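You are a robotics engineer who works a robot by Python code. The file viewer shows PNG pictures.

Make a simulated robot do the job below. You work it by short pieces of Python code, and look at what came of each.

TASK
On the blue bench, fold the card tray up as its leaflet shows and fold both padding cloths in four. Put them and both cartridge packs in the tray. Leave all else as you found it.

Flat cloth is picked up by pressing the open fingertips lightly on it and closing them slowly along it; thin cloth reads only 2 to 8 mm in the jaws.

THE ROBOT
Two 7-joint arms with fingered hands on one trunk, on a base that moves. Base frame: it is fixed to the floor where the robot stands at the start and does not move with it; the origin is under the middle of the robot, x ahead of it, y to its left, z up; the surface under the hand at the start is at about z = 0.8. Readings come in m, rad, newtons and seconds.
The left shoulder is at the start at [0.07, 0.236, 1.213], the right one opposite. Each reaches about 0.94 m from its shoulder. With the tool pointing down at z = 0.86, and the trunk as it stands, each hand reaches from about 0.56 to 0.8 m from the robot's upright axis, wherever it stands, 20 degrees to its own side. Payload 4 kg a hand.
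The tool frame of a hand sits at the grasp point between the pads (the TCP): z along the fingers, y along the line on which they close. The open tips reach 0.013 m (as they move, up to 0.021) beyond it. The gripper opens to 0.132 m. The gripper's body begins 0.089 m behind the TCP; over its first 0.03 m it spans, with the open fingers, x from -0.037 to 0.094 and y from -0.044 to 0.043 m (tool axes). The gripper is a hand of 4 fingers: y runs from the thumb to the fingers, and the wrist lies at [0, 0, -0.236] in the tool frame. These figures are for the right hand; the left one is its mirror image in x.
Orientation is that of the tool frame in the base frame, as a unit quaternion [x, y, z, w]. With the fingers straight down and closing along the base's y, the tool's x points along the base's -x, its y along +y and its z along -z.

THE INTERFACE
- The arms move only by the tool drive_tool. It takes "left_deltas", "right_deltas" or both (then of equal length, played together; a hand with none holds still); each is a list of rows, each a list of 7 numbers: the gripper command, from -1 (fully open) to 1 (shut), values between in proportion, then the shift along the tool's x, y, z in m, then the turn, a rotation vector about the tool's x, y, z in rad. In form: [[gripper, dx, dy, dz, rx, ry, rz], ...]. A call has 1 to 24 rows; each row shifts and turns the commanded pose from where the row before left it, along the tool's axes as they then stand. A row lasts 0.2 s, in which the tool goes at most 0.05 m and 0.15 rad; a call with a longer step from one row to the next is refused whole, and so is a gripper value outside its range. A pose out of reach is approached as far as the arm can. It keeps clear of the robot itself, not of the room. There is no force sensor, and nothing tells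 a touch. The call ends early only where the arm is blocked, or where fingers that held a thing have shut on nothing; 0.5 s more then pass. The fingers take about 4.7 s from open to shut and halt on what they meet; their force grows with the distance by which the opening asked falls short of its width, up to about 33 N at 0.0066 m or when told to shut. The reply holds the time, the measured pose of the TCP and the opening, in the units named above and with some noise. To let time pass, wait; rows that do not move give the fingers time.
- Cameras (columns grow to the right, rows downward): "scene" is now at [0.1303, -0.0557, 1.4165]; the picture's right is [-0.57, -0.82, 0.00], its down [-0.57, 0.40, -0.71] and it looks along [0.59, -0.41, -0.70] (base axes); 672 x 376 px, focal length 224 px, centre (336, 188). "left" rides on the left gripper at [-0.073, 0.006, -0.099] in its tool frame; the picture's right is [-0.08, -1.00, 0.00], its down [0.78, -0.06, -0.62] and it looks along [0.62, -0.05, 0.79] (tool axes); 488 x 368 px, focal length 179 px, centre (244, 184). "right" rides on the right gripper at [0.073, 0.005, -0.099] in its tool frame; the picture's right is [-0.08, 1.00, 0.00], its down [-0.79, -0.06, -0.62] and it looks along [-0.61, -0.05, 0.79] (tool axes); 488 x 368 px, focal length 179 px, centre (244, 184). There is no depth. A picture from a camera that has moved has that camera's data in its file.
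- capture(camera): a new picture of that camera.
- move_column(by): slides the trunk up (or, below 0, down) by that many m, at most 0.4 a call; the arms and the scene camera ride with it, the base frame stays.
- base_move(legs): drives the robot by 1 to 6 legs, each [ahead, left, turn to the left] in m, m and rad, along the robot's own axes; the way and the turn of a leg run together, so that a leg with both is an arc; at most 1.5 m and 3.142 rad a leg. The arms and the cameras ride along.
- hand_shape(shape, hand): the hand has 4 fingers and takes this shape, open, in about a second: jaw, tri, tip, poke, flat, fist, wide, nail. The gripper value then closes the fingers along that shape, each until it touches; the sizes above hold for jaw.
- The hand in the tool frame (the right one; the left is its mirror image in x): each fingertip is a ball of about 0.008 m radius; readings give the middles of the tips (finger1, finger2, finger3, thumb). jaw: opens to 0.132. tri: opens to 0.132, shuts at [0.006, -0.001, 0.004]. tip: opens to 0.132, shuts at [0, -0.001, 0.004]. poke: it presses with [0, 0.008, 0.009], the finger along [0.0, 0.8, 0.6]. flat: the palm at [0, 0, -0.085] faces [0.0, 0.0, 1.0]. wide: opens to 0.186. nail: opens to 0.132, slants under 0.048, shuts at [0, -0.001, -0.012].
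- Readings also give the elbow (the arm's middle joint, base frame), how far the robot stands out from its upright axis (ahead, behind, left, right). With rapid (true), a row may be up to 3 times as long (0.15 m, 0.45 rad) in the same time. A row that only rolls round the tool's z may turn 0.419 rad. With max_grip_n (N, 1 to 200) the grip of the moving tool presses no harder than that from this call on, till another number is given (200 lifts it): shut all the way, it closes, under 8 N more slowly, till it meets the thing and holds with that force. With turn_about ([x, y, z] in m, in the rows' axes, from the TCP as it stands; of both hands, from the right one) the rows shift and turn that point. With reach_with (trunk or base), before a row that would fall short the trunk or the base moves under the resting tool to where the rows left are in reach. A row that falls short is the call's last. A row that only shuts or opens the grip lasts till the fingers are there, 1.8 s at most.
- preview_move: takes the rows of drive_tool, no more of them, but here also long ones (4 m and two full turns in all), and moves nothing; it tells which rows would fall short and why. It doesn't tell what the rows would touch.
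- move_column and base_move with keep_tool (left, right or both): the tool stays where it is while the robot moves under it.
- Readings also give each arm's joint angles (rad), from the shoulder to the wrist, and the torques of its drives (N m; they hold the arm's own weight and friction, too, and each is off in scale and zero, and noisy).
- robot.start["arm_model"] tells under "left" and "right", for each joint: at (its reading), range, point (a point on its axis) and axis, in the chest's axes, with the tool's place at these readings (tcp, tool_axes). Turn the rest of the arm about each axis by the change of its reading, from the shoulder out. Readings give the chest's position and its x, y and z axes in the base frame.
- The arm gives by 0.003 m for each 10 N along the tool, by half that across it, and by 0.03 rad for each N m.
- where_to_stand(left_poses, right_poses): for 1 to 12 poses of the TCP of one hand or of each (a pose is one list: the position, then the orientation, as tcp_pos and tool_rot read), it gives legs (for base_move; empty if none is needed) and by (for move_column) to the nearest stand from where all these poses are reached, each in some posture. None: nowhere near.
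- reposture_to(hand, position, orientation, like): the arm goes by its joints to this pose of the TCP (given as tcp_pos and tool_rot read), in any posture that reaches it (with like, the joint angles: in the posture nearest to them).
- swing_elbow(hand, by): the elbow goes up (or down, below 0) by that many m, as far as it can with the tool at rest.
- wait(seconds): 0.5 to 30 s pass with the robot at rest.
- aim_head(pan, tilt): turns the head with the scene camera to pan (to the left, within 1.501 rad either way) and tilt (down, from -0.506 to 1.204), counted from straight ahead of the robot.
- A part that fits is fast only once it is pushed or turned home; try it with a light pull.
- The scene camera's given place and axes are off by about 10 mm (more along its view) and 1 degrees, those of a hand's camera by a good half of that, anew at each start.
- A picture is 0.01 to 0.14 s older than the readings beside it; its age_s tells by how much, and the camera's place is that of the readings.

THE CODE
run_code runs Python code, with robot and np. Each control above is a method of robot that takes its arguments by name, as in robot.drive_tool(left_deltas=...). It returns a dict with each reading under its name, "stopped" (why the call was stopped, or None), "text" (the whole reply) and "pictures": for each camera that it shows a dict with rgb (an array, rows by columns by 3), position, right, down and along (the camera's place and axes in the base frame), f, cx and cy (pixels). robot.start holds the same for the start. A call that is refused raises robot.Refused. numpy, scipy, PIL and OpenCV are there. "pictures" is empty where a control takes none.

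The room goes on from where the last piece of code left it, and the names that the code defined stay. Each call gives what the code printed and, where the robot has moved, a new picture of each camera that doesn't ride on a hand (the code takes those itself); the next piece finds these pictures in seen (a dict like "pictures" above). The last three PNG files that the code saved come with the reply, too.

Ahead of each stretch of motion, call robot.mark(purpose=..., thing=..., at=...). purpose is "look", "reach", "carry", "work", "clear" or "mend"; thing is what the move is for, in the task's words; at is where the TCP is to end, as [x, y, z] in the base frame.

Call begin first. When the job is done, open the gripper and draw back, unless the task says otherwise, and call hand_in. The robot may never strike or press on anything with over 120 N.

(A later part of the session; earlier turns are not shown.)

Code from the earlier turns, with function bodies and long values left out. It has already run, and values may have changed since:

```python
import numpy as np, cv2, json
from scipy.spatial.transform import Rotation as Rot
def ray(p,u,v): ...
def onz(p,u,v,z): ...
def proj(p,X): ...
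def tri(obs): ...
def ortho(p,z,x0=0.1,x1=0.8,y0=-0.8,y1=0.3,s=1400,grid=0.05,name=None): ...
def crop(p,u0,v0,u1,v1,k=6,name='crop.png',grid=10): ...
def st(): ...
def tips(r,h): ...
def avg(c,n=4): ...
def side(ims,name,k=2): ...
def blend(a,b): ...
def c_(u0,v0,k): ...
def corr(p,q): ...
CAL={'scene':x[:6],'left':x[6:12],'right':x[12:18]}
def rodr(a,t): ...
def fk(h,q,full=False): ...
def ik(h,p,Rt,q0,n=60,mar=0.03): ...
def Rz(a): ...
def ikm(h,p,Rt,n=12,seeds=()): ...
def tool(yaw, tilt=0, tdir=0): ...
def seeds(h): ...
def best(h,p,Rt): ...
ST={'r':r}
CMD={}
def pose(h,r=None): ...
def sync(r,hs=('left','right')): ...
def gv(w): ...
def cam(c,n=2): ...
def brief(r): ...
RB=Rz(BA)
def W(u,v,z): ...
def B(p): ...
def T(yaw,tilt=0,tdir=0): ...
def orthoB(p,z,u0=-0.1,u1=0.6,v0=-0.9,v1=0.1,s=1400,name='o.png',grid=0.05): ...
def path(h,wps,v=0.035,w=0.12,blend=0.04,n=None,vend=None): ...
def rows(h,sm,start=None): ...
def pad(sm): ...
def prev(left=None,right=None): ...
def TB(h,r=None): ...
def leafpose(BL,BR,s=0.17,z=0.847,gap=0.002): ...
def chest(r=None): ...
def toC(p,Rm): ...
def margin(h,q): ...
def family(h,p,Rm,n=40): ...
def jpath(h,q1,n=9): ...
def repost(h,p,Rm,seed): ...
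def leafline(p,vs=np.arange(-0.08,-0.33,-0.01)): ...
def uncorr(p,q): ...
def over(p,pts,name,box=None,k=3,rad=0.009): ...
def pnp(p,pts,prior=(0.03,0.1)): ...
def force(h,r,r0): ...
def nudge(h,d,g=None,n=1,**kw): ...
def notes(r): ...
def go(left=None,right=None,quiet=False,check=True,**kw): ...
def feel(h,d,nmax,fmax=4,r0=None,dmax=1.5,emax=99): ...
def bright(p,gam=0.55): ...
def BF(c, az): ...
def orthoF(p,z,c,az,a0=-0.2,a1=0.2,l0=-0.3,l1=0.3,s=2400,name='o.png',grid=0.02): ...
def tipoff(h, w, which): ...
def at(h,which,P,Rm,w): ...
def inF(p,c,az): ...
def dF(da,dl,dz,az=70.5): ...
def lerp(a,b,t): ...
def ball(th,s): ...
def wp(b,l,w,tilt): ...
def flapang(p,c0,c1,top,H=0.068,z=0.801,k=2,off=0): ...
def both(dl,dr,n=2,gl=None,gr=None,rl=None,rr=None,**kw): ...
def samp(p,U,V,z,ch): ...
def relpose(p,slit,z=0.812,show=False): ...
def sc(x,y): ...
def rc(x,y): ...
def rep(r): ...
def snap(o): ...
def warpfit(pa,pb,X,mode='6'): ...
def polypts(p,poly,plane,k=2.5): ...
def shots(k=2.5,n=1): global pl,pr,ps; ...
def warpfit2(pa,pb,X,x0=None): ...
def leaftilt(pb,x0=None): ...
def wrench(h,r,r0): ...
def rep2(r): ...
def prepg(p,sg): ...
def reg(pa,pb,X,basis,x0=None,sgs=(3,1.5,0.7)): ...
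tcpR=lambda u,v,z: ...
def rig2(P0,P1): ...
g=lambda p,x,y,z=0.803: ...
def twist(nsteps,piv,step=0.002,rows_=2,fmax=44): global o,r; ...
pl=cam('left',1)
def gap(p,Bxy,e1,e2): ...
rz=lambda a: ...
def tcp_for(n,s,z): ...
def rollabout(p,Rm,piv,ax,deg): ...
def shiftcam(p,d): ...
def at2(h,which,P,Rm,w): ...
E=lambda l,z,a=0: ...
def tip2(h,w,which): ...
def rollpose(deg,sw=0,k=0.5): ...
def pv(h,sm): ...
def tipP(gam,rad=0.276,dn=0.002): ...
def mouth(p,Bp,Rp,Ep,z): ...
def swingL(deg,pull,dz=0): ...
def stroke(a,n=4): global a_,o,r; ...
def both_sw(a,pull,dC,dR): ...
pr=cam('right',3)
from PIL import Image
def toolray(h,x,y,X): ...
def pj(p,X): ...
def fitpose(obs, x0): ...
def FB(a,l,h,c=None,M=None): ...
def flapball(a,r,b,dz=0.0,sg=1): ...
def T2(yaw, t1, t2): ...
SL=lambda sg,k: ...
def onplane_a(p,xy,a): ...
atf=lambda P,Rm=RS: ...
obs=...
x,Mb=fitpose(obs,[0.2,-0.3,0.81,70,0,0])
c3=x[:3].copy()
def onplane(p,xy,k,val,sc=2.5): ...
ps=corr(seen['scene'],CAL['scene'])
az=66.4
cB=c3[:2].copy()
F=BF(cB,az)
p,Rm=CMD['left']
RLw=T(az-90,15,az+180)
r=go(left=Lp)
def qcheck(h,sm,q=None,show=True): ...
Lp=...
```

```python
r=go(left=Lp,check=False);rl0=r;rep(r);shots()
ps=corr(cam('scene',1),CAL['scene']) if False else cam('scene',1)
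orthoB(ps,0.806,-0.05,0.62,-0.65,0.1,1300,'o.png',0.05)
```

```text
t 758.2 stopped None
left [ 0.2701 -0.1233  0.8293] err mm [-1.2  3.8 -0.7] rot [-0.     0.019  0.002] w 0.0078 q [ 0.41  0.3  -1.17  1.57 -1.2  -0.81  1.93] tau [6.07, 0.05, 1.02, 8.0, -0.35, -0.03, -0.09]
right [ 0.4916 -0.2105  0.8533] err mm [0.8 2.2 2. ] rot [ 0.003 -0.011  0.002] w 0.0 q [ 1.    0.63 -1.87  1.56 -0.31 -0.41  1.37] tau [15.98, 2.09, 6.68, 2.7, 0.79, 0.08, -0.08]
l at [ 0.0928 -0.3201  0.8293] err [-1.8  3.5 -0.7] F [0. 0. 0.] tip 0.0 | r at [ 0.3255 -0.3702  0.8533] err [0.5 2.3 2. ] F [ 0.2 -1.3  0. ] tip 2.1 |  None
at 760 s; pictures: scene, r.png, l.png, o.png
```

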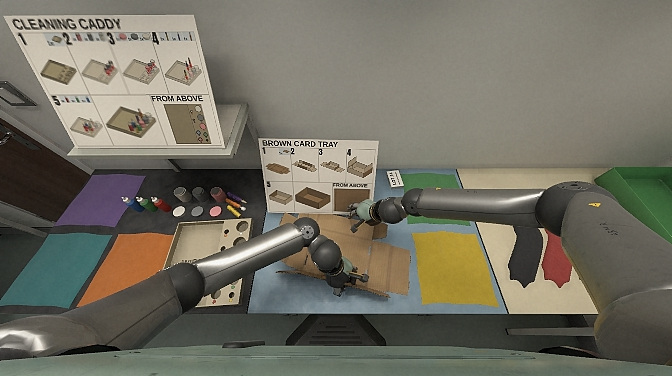

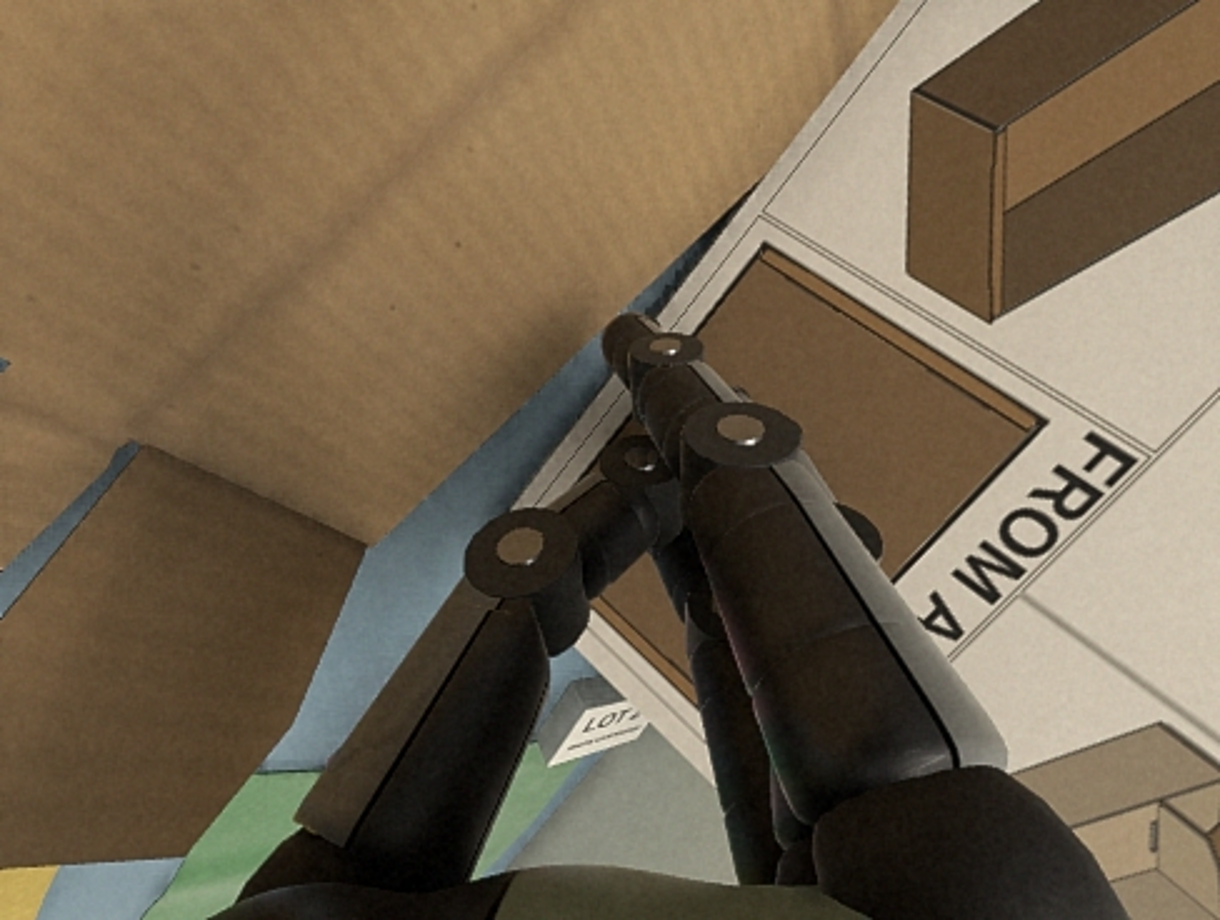

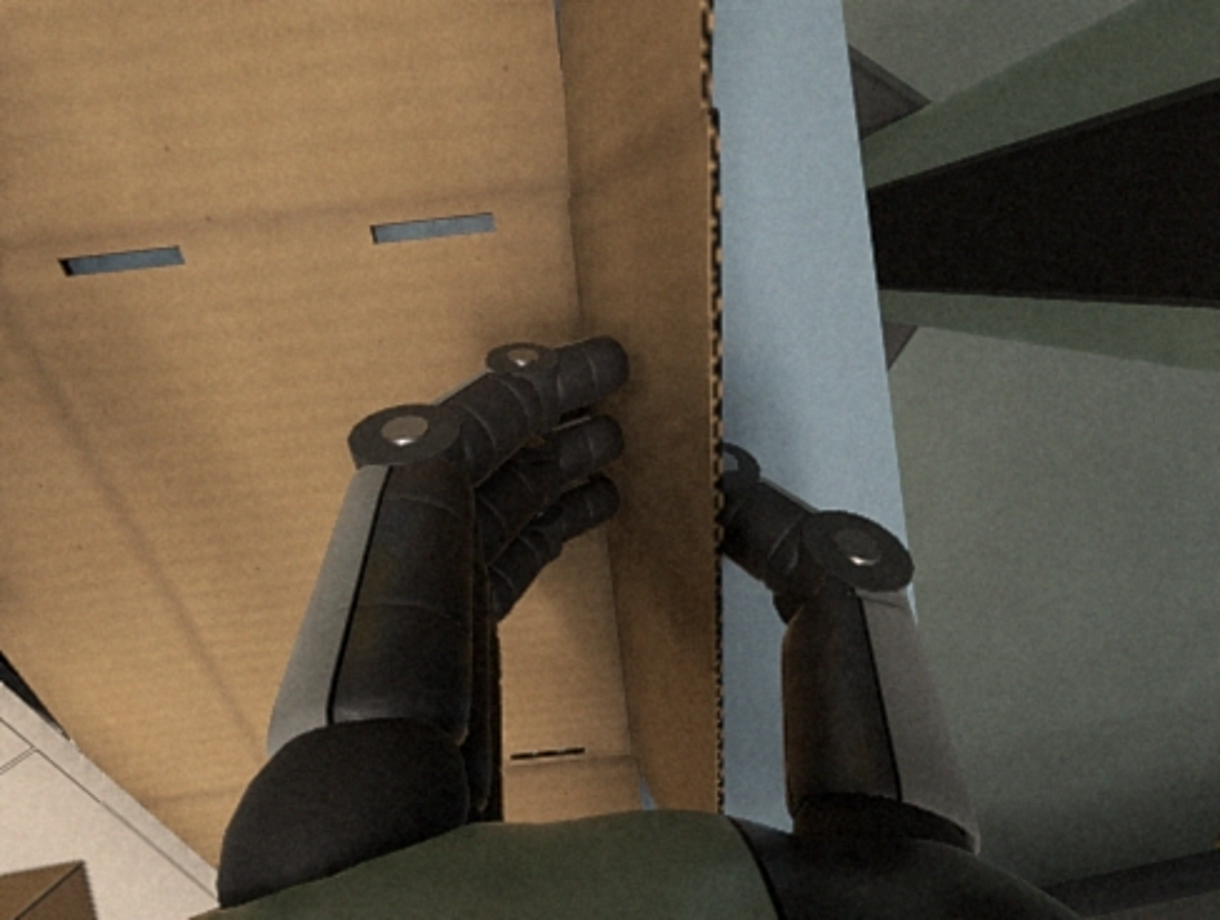

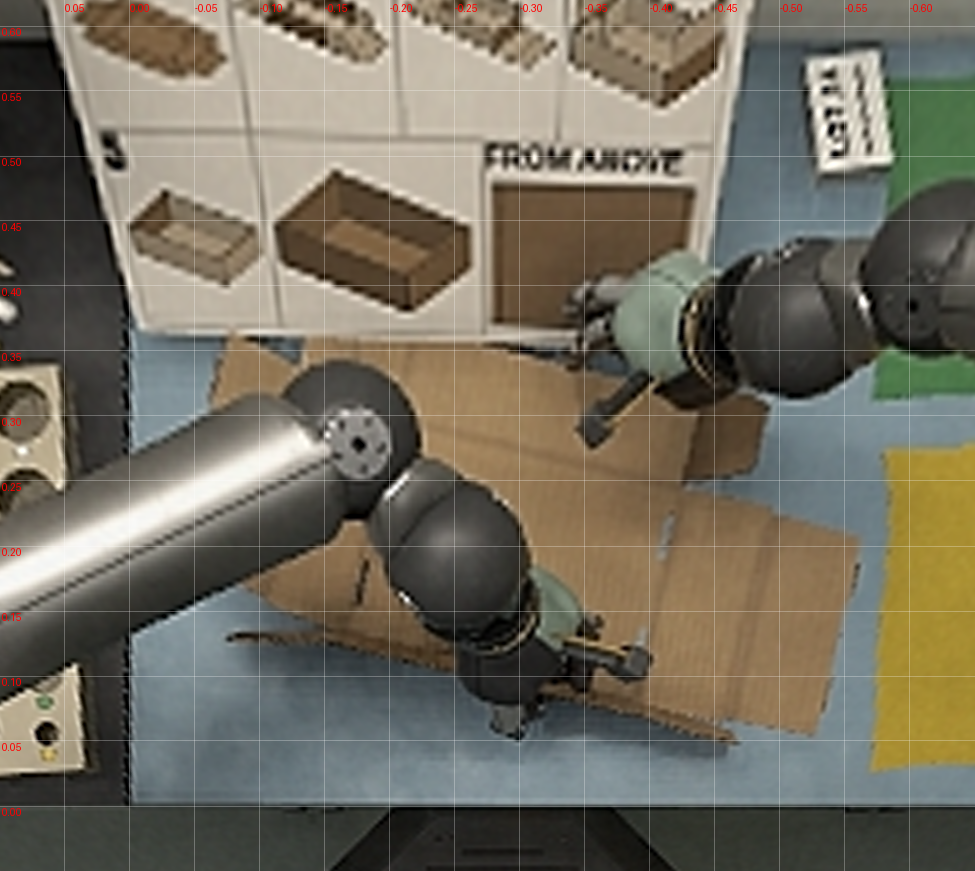

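```python
p,Rm=CMD['left']
Rp=path('right',[atf(W(0.362,-0.352,0.834)),atf(W(0.404,-0.352,0.833))],v=0.012,blend=0.004)
Lp=path('left',[(p+RB@np.array([0.041,0,0.0]),T(-16,15,-104),1.0)],n=len(Rp)-3);Lp=[(p,Rm,1.0)]*3+Lp
robot.mark(purpose='mend',thing='leaflet: back it against the wall to free the blank',at=list(map(float,Rp[-1][0])))
r=go(left=Lp,right=Rp);rep(r);r00=r
r=feel('right',(0.004,0,0),5,fmax=7,r0=r00,dmax=4,emax=4)
rep(r);shots()
ps=cam('scene',1);orthoB(ps,0.806,-0.05,0.62,-0.65,0.1,1300,'o.png',0.05)
```

```text
t 761.6 stopped None
left [ 0.3111 -0.1296  0.8289] err mm [-0.6  4.1 -1.1] rot [-0.002  0.013 -0.004] w 0.0062 q [ 0.44  0.29 -1.12  1.5  -1.16 -0.8   1.95] tau [4.93, -0.34, -0.11, 6.79, -0.81, 0.18, -0.02]
right [ 0.5395 -0.1936  0.8417] err mm [-3.5  3.3  1.4] rot [ 0.002 -0.007  0.006] w 0.0 q [ 1.    0.49 -1.84  1.34 -0.36 -0.32  1.39] tau [20.99, 2.19, 9.0, 0.72, 2.0, -0.51, -0.1]
l at [ 0.1343 -0.3197  0.8289] err [-1.3  4.  -1.1] F [1.7 0.3 2. ] tip 2.2 | r at [ 0.37   -0.3457  0.8417] err [-4.   2.7  1.4] F [-4.3 -0.8 -2.9] tip 2.1 |  None
[ 0.378  -0.3484  0.8403] err [-4.6  2.7  2.4] F [-2.8  0.4  3.2] tips [[0.0, 0.0, 0.0], [-0.2, -0.6, 0.5], [-0.1, 1.4, 0.7], [0.0, 0.0, 0.0]] None
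l at [ 0.1356 -0.3197  0.829 ] err [ 0.   3.9 -1. ] F [ 4.1 -0.9  0.6] tip 2.2 | r at [ 0.3735 -0.3458  0.8427] err [-4.6  2.7  2.4] F [-2.8  0.4  3.2] tip 1.4 |  None
at 764 s; pictures: scene, r.png, l.png, o.png
```

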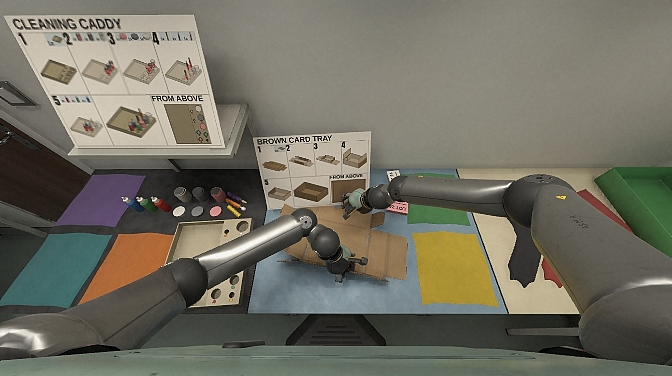

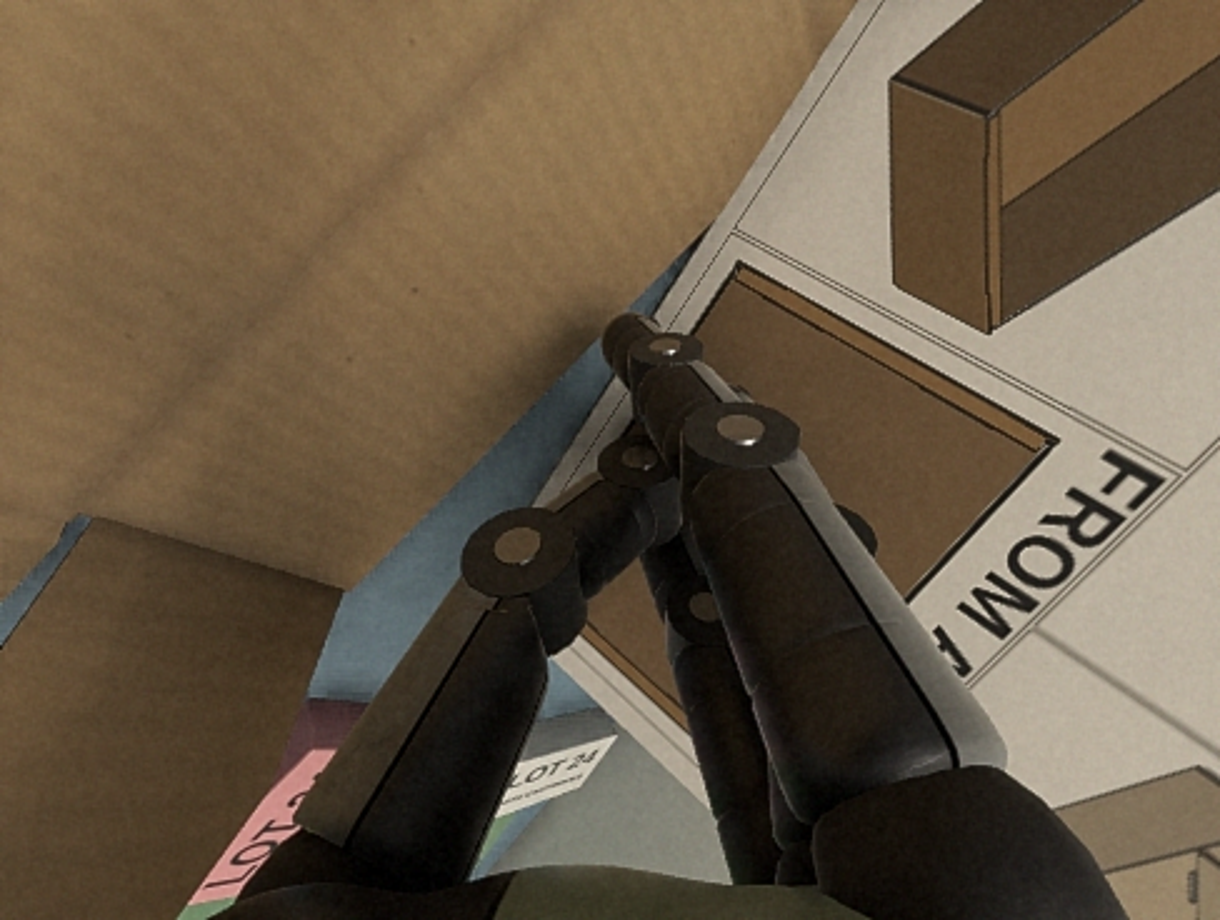

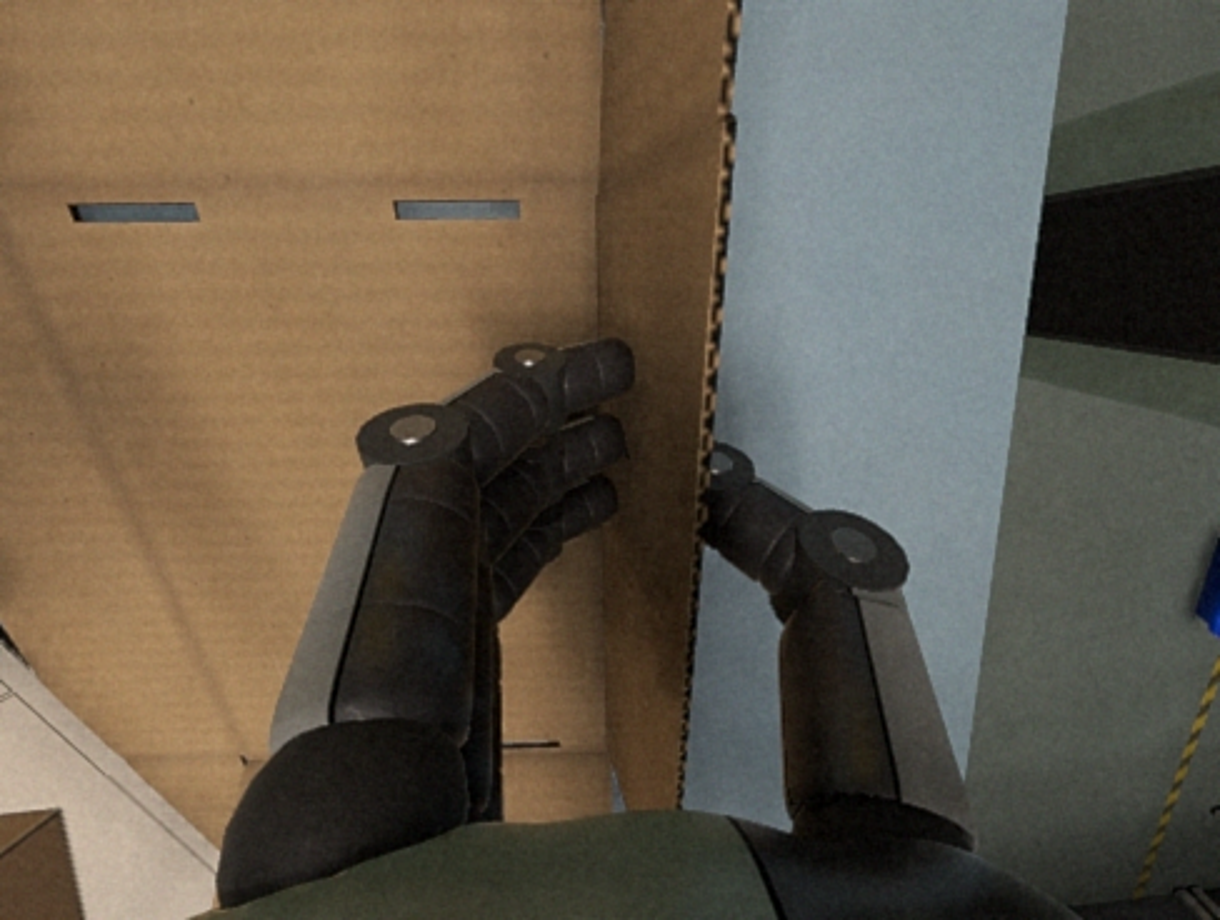

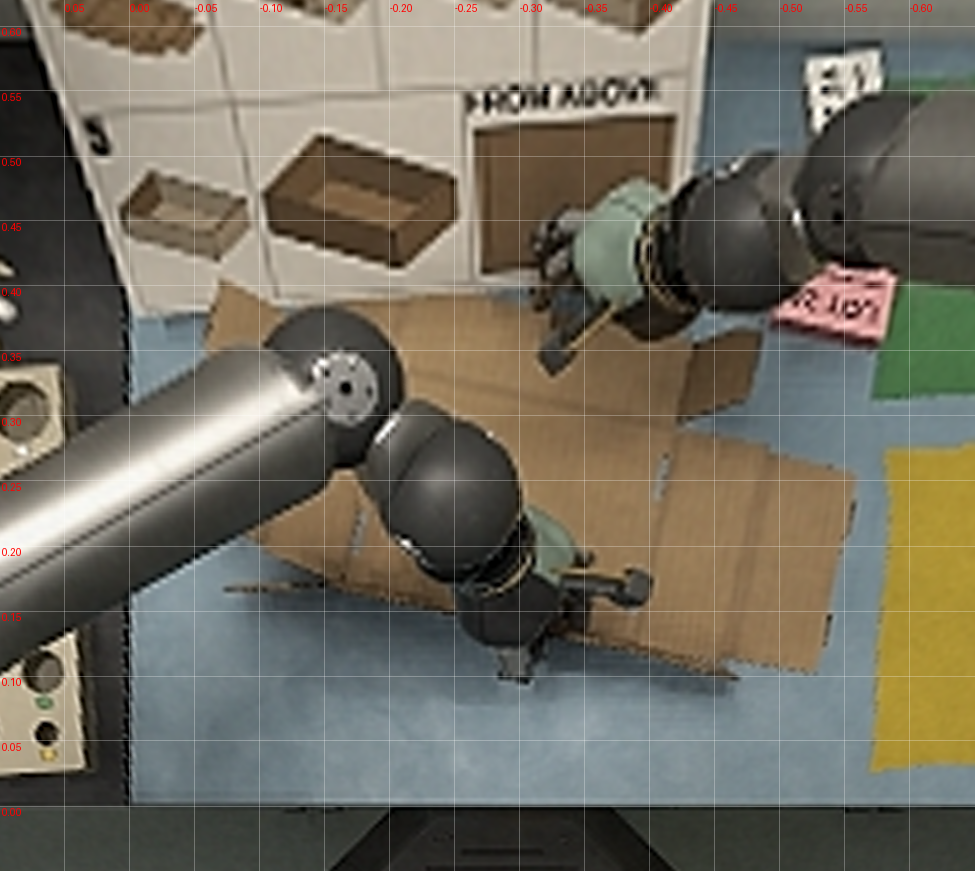

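```python
Cw=W(0.395,-0.22,0.83);pL0,RL0=CMD['left'];uL=pL0-Cw;uL[2]=0;uL/=np.linalg.norm(uL)
qcheck('left',[swingL(-d,0.004) for d in range(0,56,4)])
robot.mark(purpose='mend',thing='card tray blank: swing it out about the caught corner',at=list(map(float,swingL(-24,0.004)[0])))
r=nudge('right',(0.001,0,-0.005));rep(r)
for d0,d1 in [(0,8),(8,16),(16,24)]:
    r=go(left=[swingL(-d,0.004) for d in np.linspace(d0,d1,5)[1:]],quiet=True,check=False);o=rep(r)
    e=np.linalg.norm(pose('left')[0]-CMD['left'][0])
    if e>0.014:break
shots()
ps=cam('scene',1);orthoB(ps,0.806,-0.05,0.62,-0.65,0.1,1300,'o.png',0.05)
```

```text
maxerr 0.0001 at 0, min margin 0.15, qend [ 0.6   0.69 -1.2   1.51 -1.32 -0.44  1.  ]
l at [ 0.1352 -0.3193  0.8289] err [-0.3  4.3 -1.1] F [3.9 0.1 0.7] tip 2.2 | r at [ 0.3759 -0.3453  0.8399] err [-3.1  3.2  4.6] F [-2.1 -0.5  7. ] tip 6.9 |  None
l at [ 0.123  -0.2827  0.8287] err [ 3.2  4.8 -1.3] F [ 8.9 -3.  -3.8] tip 2.2 | r at [ 0.3742 -0.342   0.8409] err [-4.9  6.4  5.6] F [-5.1  2.7  8.5] tip 1.6 |  None
l at [ 0.1173 -0.2448  0.8288] err [ 4.2  3.7 -1.2] F [ 9.7 -5.5 -5. ] tip 1.9 | r at [ 0.3727 -0.3403  0.8405] err [-6.4  8.1  5.2] F [-7.5  4.5  9. ] tip 0.8 |  None
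l at [ 0.1169 -0.206   0.8291] err [ 5.   3.  -0.9] F [10.5 -8.7 -7.3] tip 1.9 | r at [ 0.3716 -0.3396  0.8401] err [-7.4  8.9  4.8] F [-9.8  5.3  9.7] tip 1.2 |  None
at 769 s; pictures: scene, r.png, l.png, o.png
```

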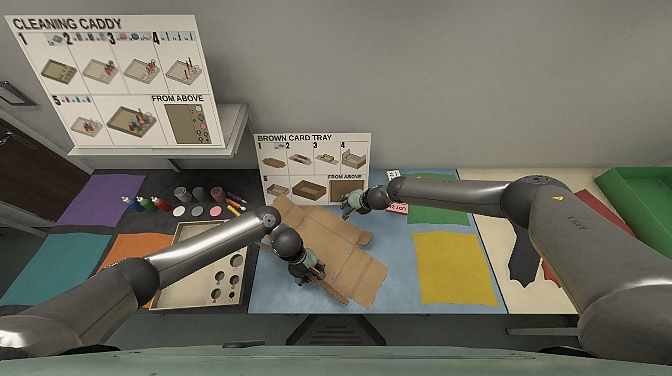

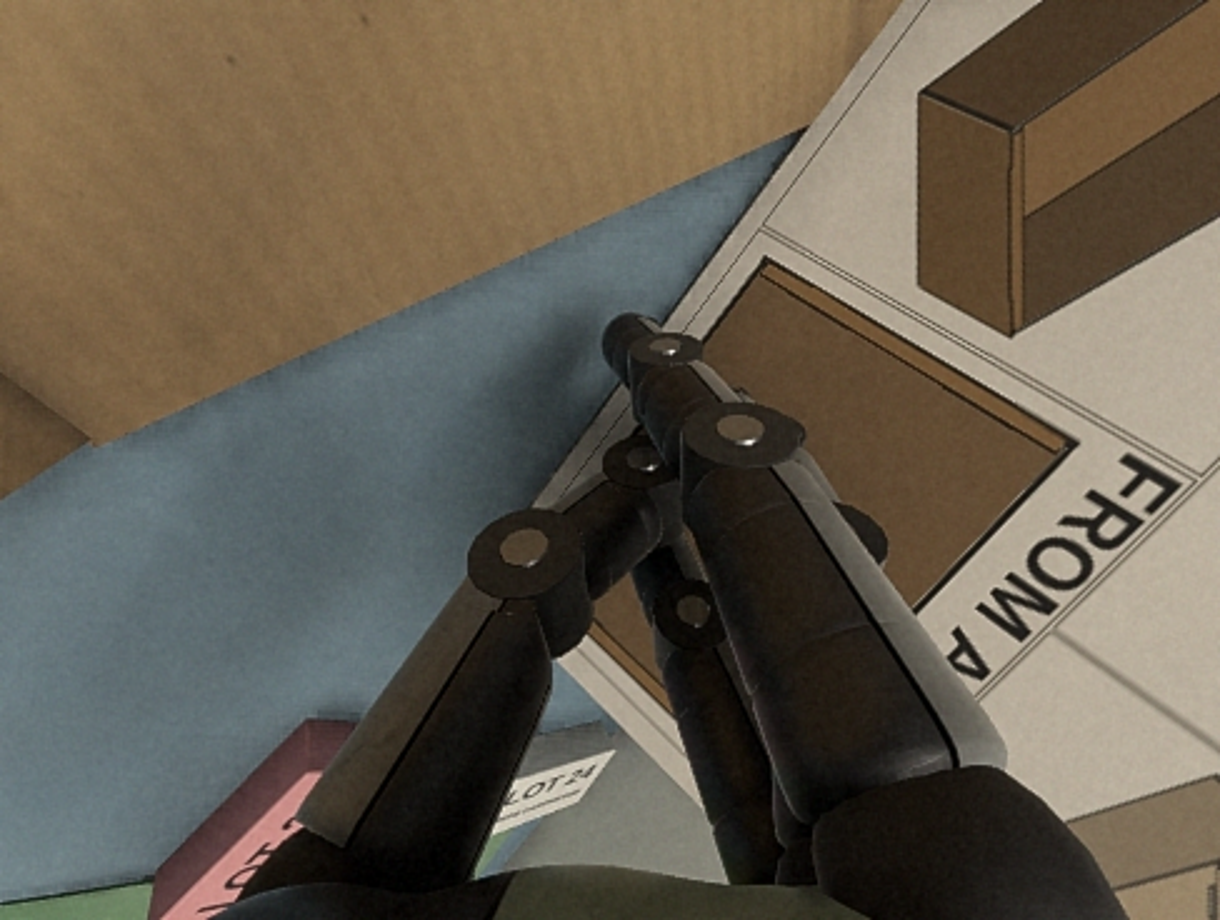

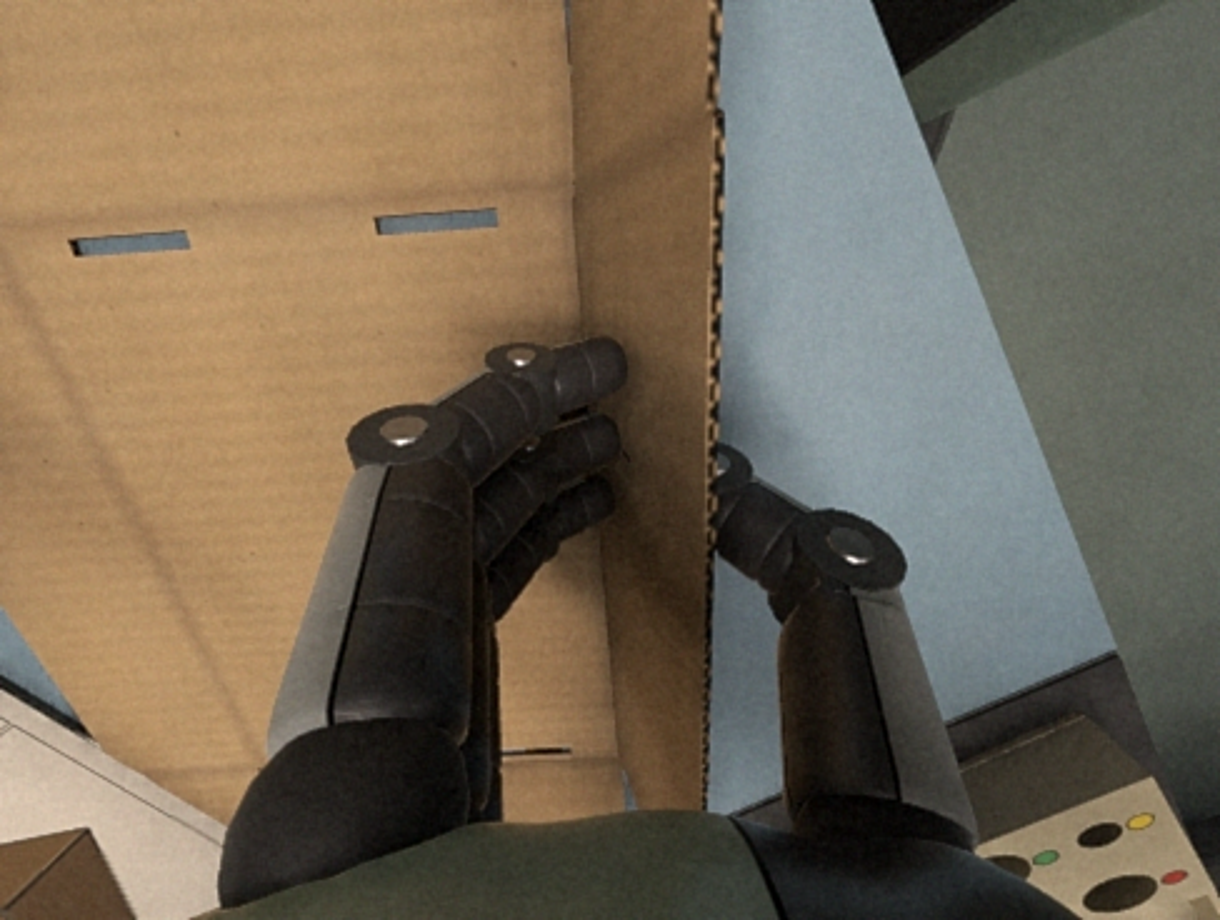

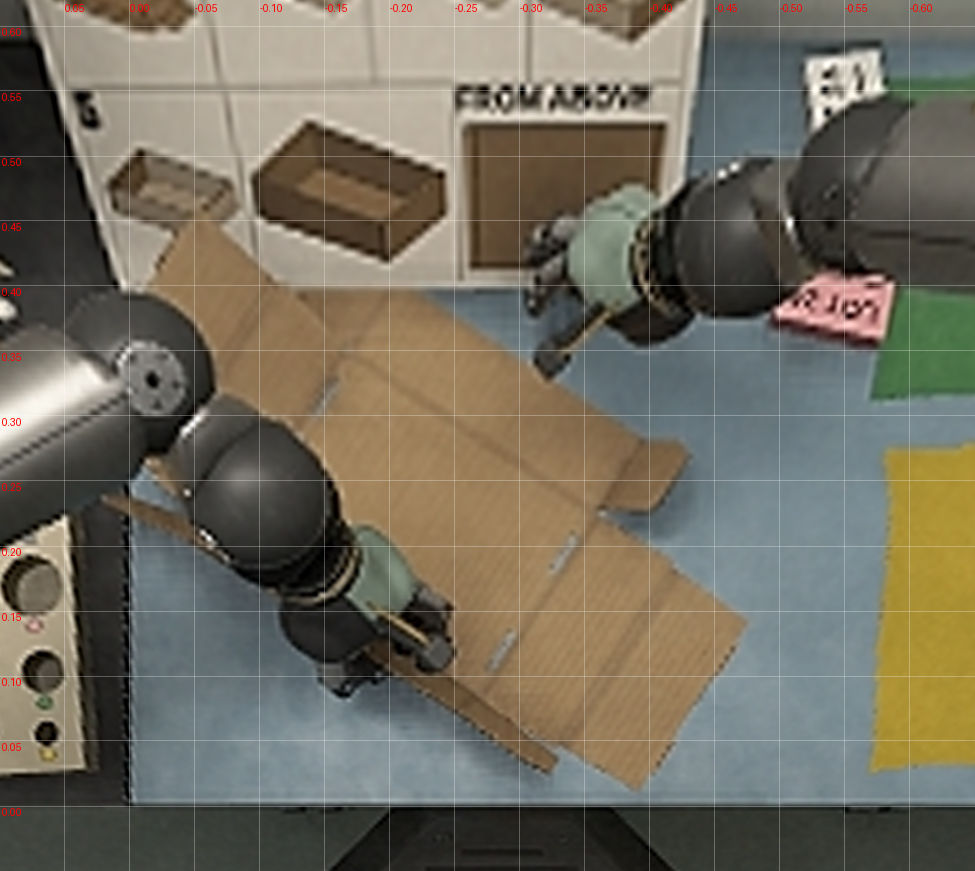

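```python
P1=g(pr,92,446,0.805);P2=g(pr,807,126,0.807);P3=g(pr,850,58,0.807);P4=g(pr,540,495,0.807)
print(P1,P2,P3,P4,np.linalg.norm(P2-P1),np.degrees(np.arctan2(*(P2-P1)[1::-1])),np.degrees(np.arctan2(*(P3-P4)[1::-1])),np.linalg.norm(P3-P2))
Q1=g(pl,80,735,0.807);Q2=g(pl,150,785,0.807);print(Q1,Q2,np.linalg.norm(Q1-Q2))
im=Image.fromarray(pr['rgb'][0:110,270:400]).resize((1040,880),Image.BICUBIC);im.save('c.png')
im=Image.fromarray(pl['rgb'][250:368,0:130]).resize((1040,944),Image.BICUBIC);im.save('c2.png')
```

```text
[ 0.2801 -0.3938  0.805 ] [ 0.3962 -0.2255  0.807 ] [ 0.3955 -0.2045  0.807 ] [ 0.3875 -0.373   0.807 ] 0.20447703934981026 55.397268105222736 87.29745003199028 0.020948936990839665
[ 0.4051 -0.2319  0.807 ] [ 0.4108 -0.1927  0.807 ] 0.03966781696842402
at 769 s; pictures: c.png, c2.png
```

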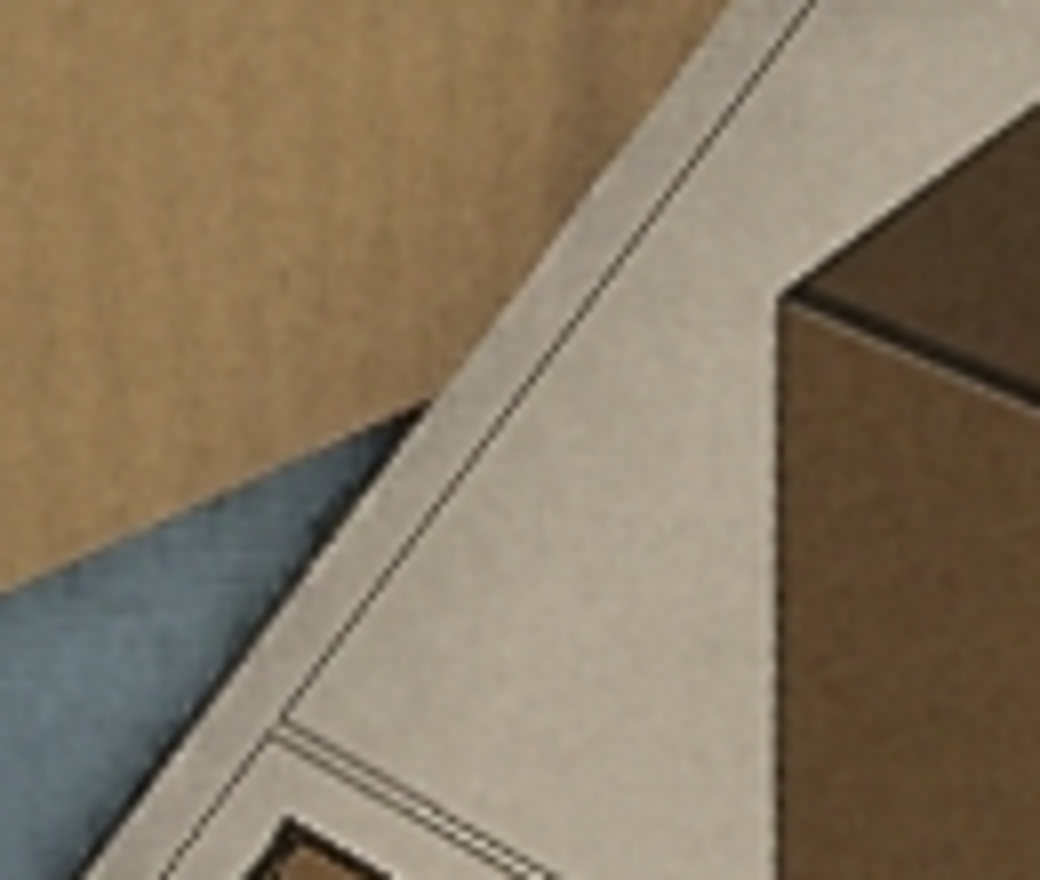

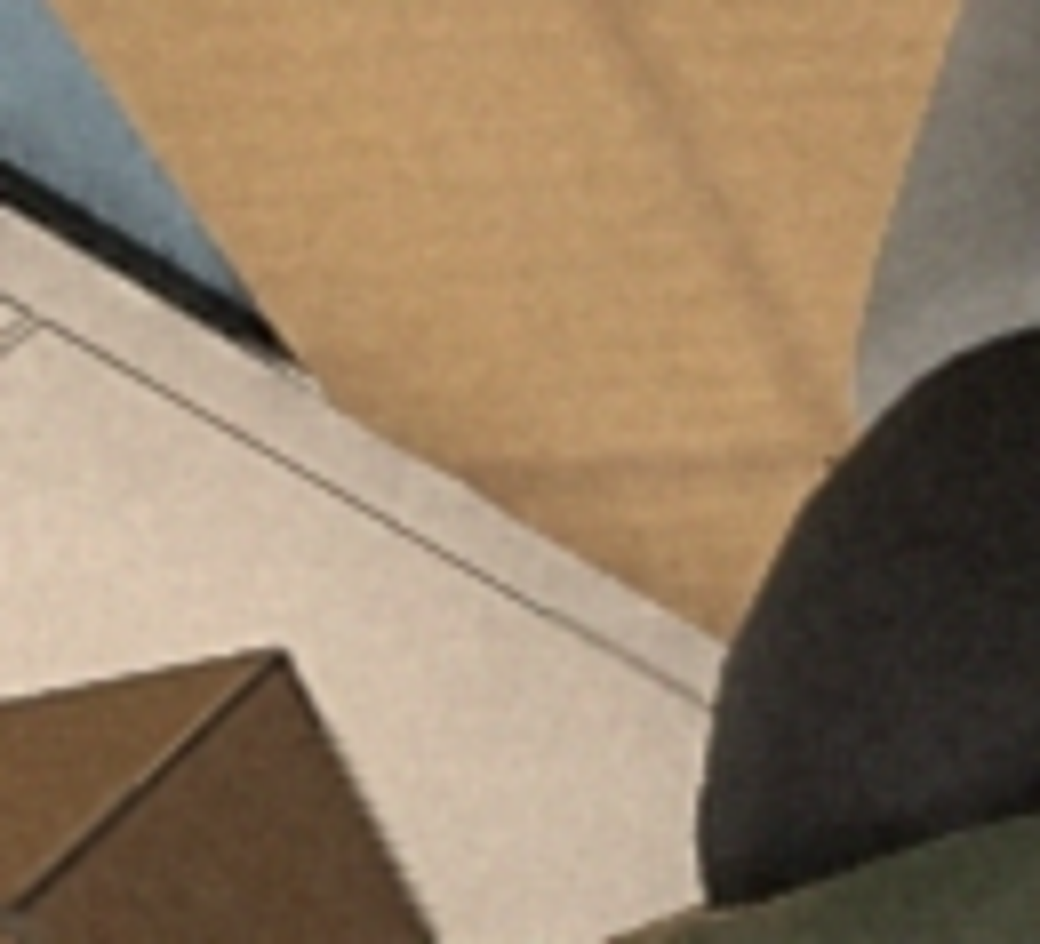

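```python
r=both((0.004,-0.046,0),(-0.002,-0.040,0),n=6,check=False);rep(r)
Cw=W(0.400,-0.252,0.83);pL0,RL0=CMD['left'];uL=pL0-Cw;uL[2]=0;uL/=np.linalg.norm(uL)
r=go(left=[swingL(-d,0.004) for d in np.linspace(0,9,5)[1:]],quiet=True,check=False);rep(r)
shots()
ps=cam('scene',1);orthoB(ps,0.806,-0.05,0.62,-0.65,0.1,1300,'o.png',0.05)
```

```text
l at [ 0.1105 -0.25    0.8296] err [-5.3  5.  -0.4] F [-4.5 -0.2  1.7] tip 2.5 | r at [ 0.3731 -0.3833  0.8392] err [-4.   5.1  3.9] F [-0.3  3.3  3.5] tip 6.0 |  None
l at [ 0.1159 -0.2071  0.8296] err [ 0.9  2.8 -0.4] F [ 3.7 -6.4 -5.2] tip 2.3 | r at [ 0.3736 -0.3834  0.8387] err [-3.5  5.1  3.4] F [-1.4  2.9  4.3] tip 2.1 |  None
at 776 s; pictures: scene, r.png, l.png, o.png
```

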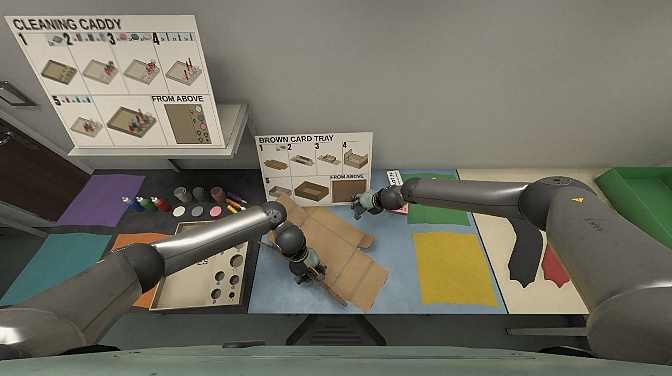

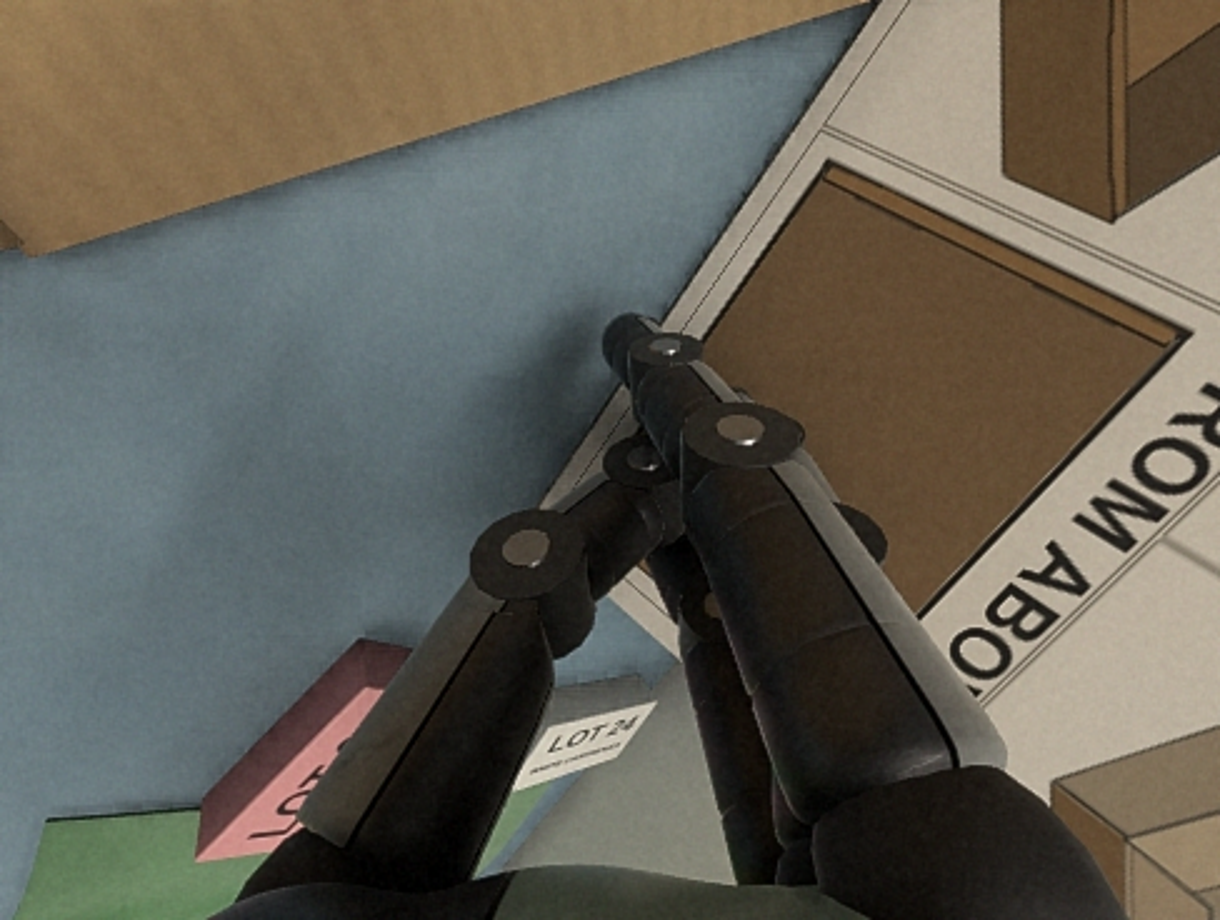

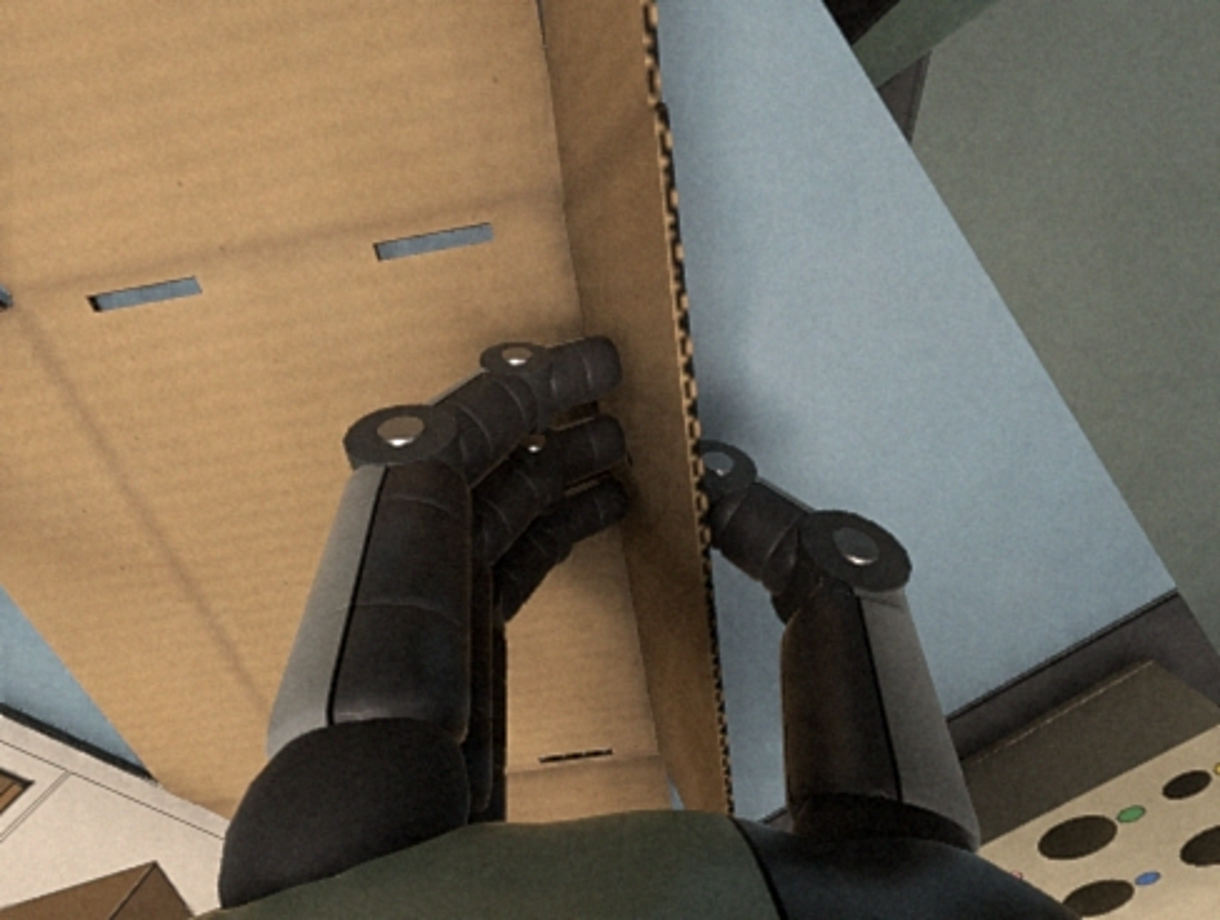

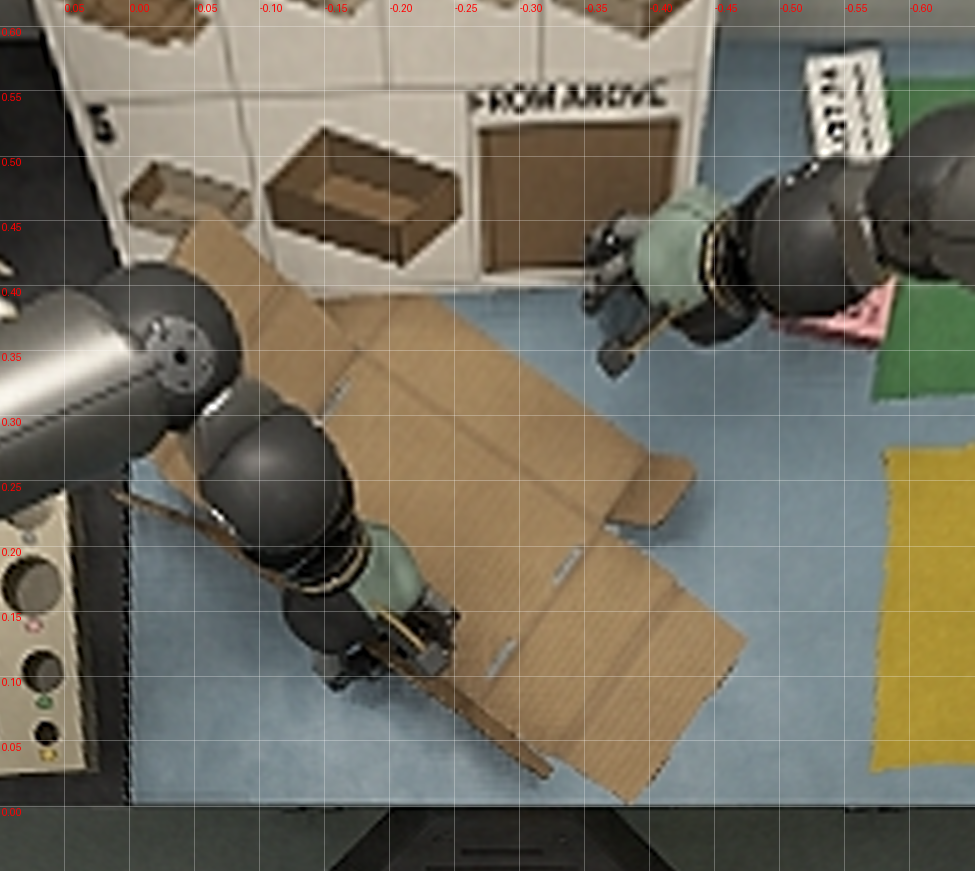

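```python
Rp=path('right',[atf(W(0.392,-0.385,0.836)),atf(W(0.386,-0.30,0.836)),atf(W(0.400,-0.295,0.831))],v=0.025,blend=0.004)
r=go(right=Rp,quiet=True,check=False);rep(r)
p,Rm=CMD['left']
r=both((-0.006,0,0),(0.002,0,-0.002),n=2,check=False);rep(r)
Cw=W(0.392,-0.212,0.83);pL0,RL0=CMD['left'];uL=pL0-Cw;uL[2]=0;uL/=np.linalg.norm(uL)
pR,RR=CMD['right'];n=6
L=[];R_=[]
for i in range(1,n+1):
    sh=RB@np.array([0,-0.04*i/n,0]);s=swingL(-10*i/n,0.002)
    L.append((s[0]+sh,RL0@Rot.from_rotvec([0,0,np.radians(5*i/n)]).as_matrix(),1.0));R_.append((pR+sh*1.15,RR,-1.0))
r=go(left=L,right=R_,quiet=True,check=False);rep(r)
shots()
ps=cam('scene',1);orthoB(ps,0.806,-0.05,0.62,-0.65,0.1,1300,'o.png',0.05)
```

```text
l at [ 0.1138 -0.2063  0.8296] err [-1.1  3.6 -0.4] F [ 0.1 -3.6 -1.2] tip 2.2 | r at [ 0.3696 -0.2891  0.8406] err [-0.4  2.4  2.3] F [3.9 0.  0.1] tip 2.7 |  None
l at [ 0.1106 -0.2071  0.8294] err [ 1.7  2.8 -0.6] F [ 5.8 -5.5 -4.1] tip 1.4 | r at [ 0.3696 -0.2876  0.841 ] err [-2.5  3.8  4.7] F [-4.1 -1.4  9.7] tip 4.9 |  None
l at [ 0.1141 -0.1978  0.8294] err [ 2.5  2.6 -0.6] F [ 7.4 -7.8 -6.9] tip 1.4 | r at [ 0.3663 -0.3297  0.8417] err [-5.8  7.7  5.4] F [-6.3  4.7  6.8] tip 5.1 |  None
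at 784 s; pictures: scene, r.png, l.png, o.png
```

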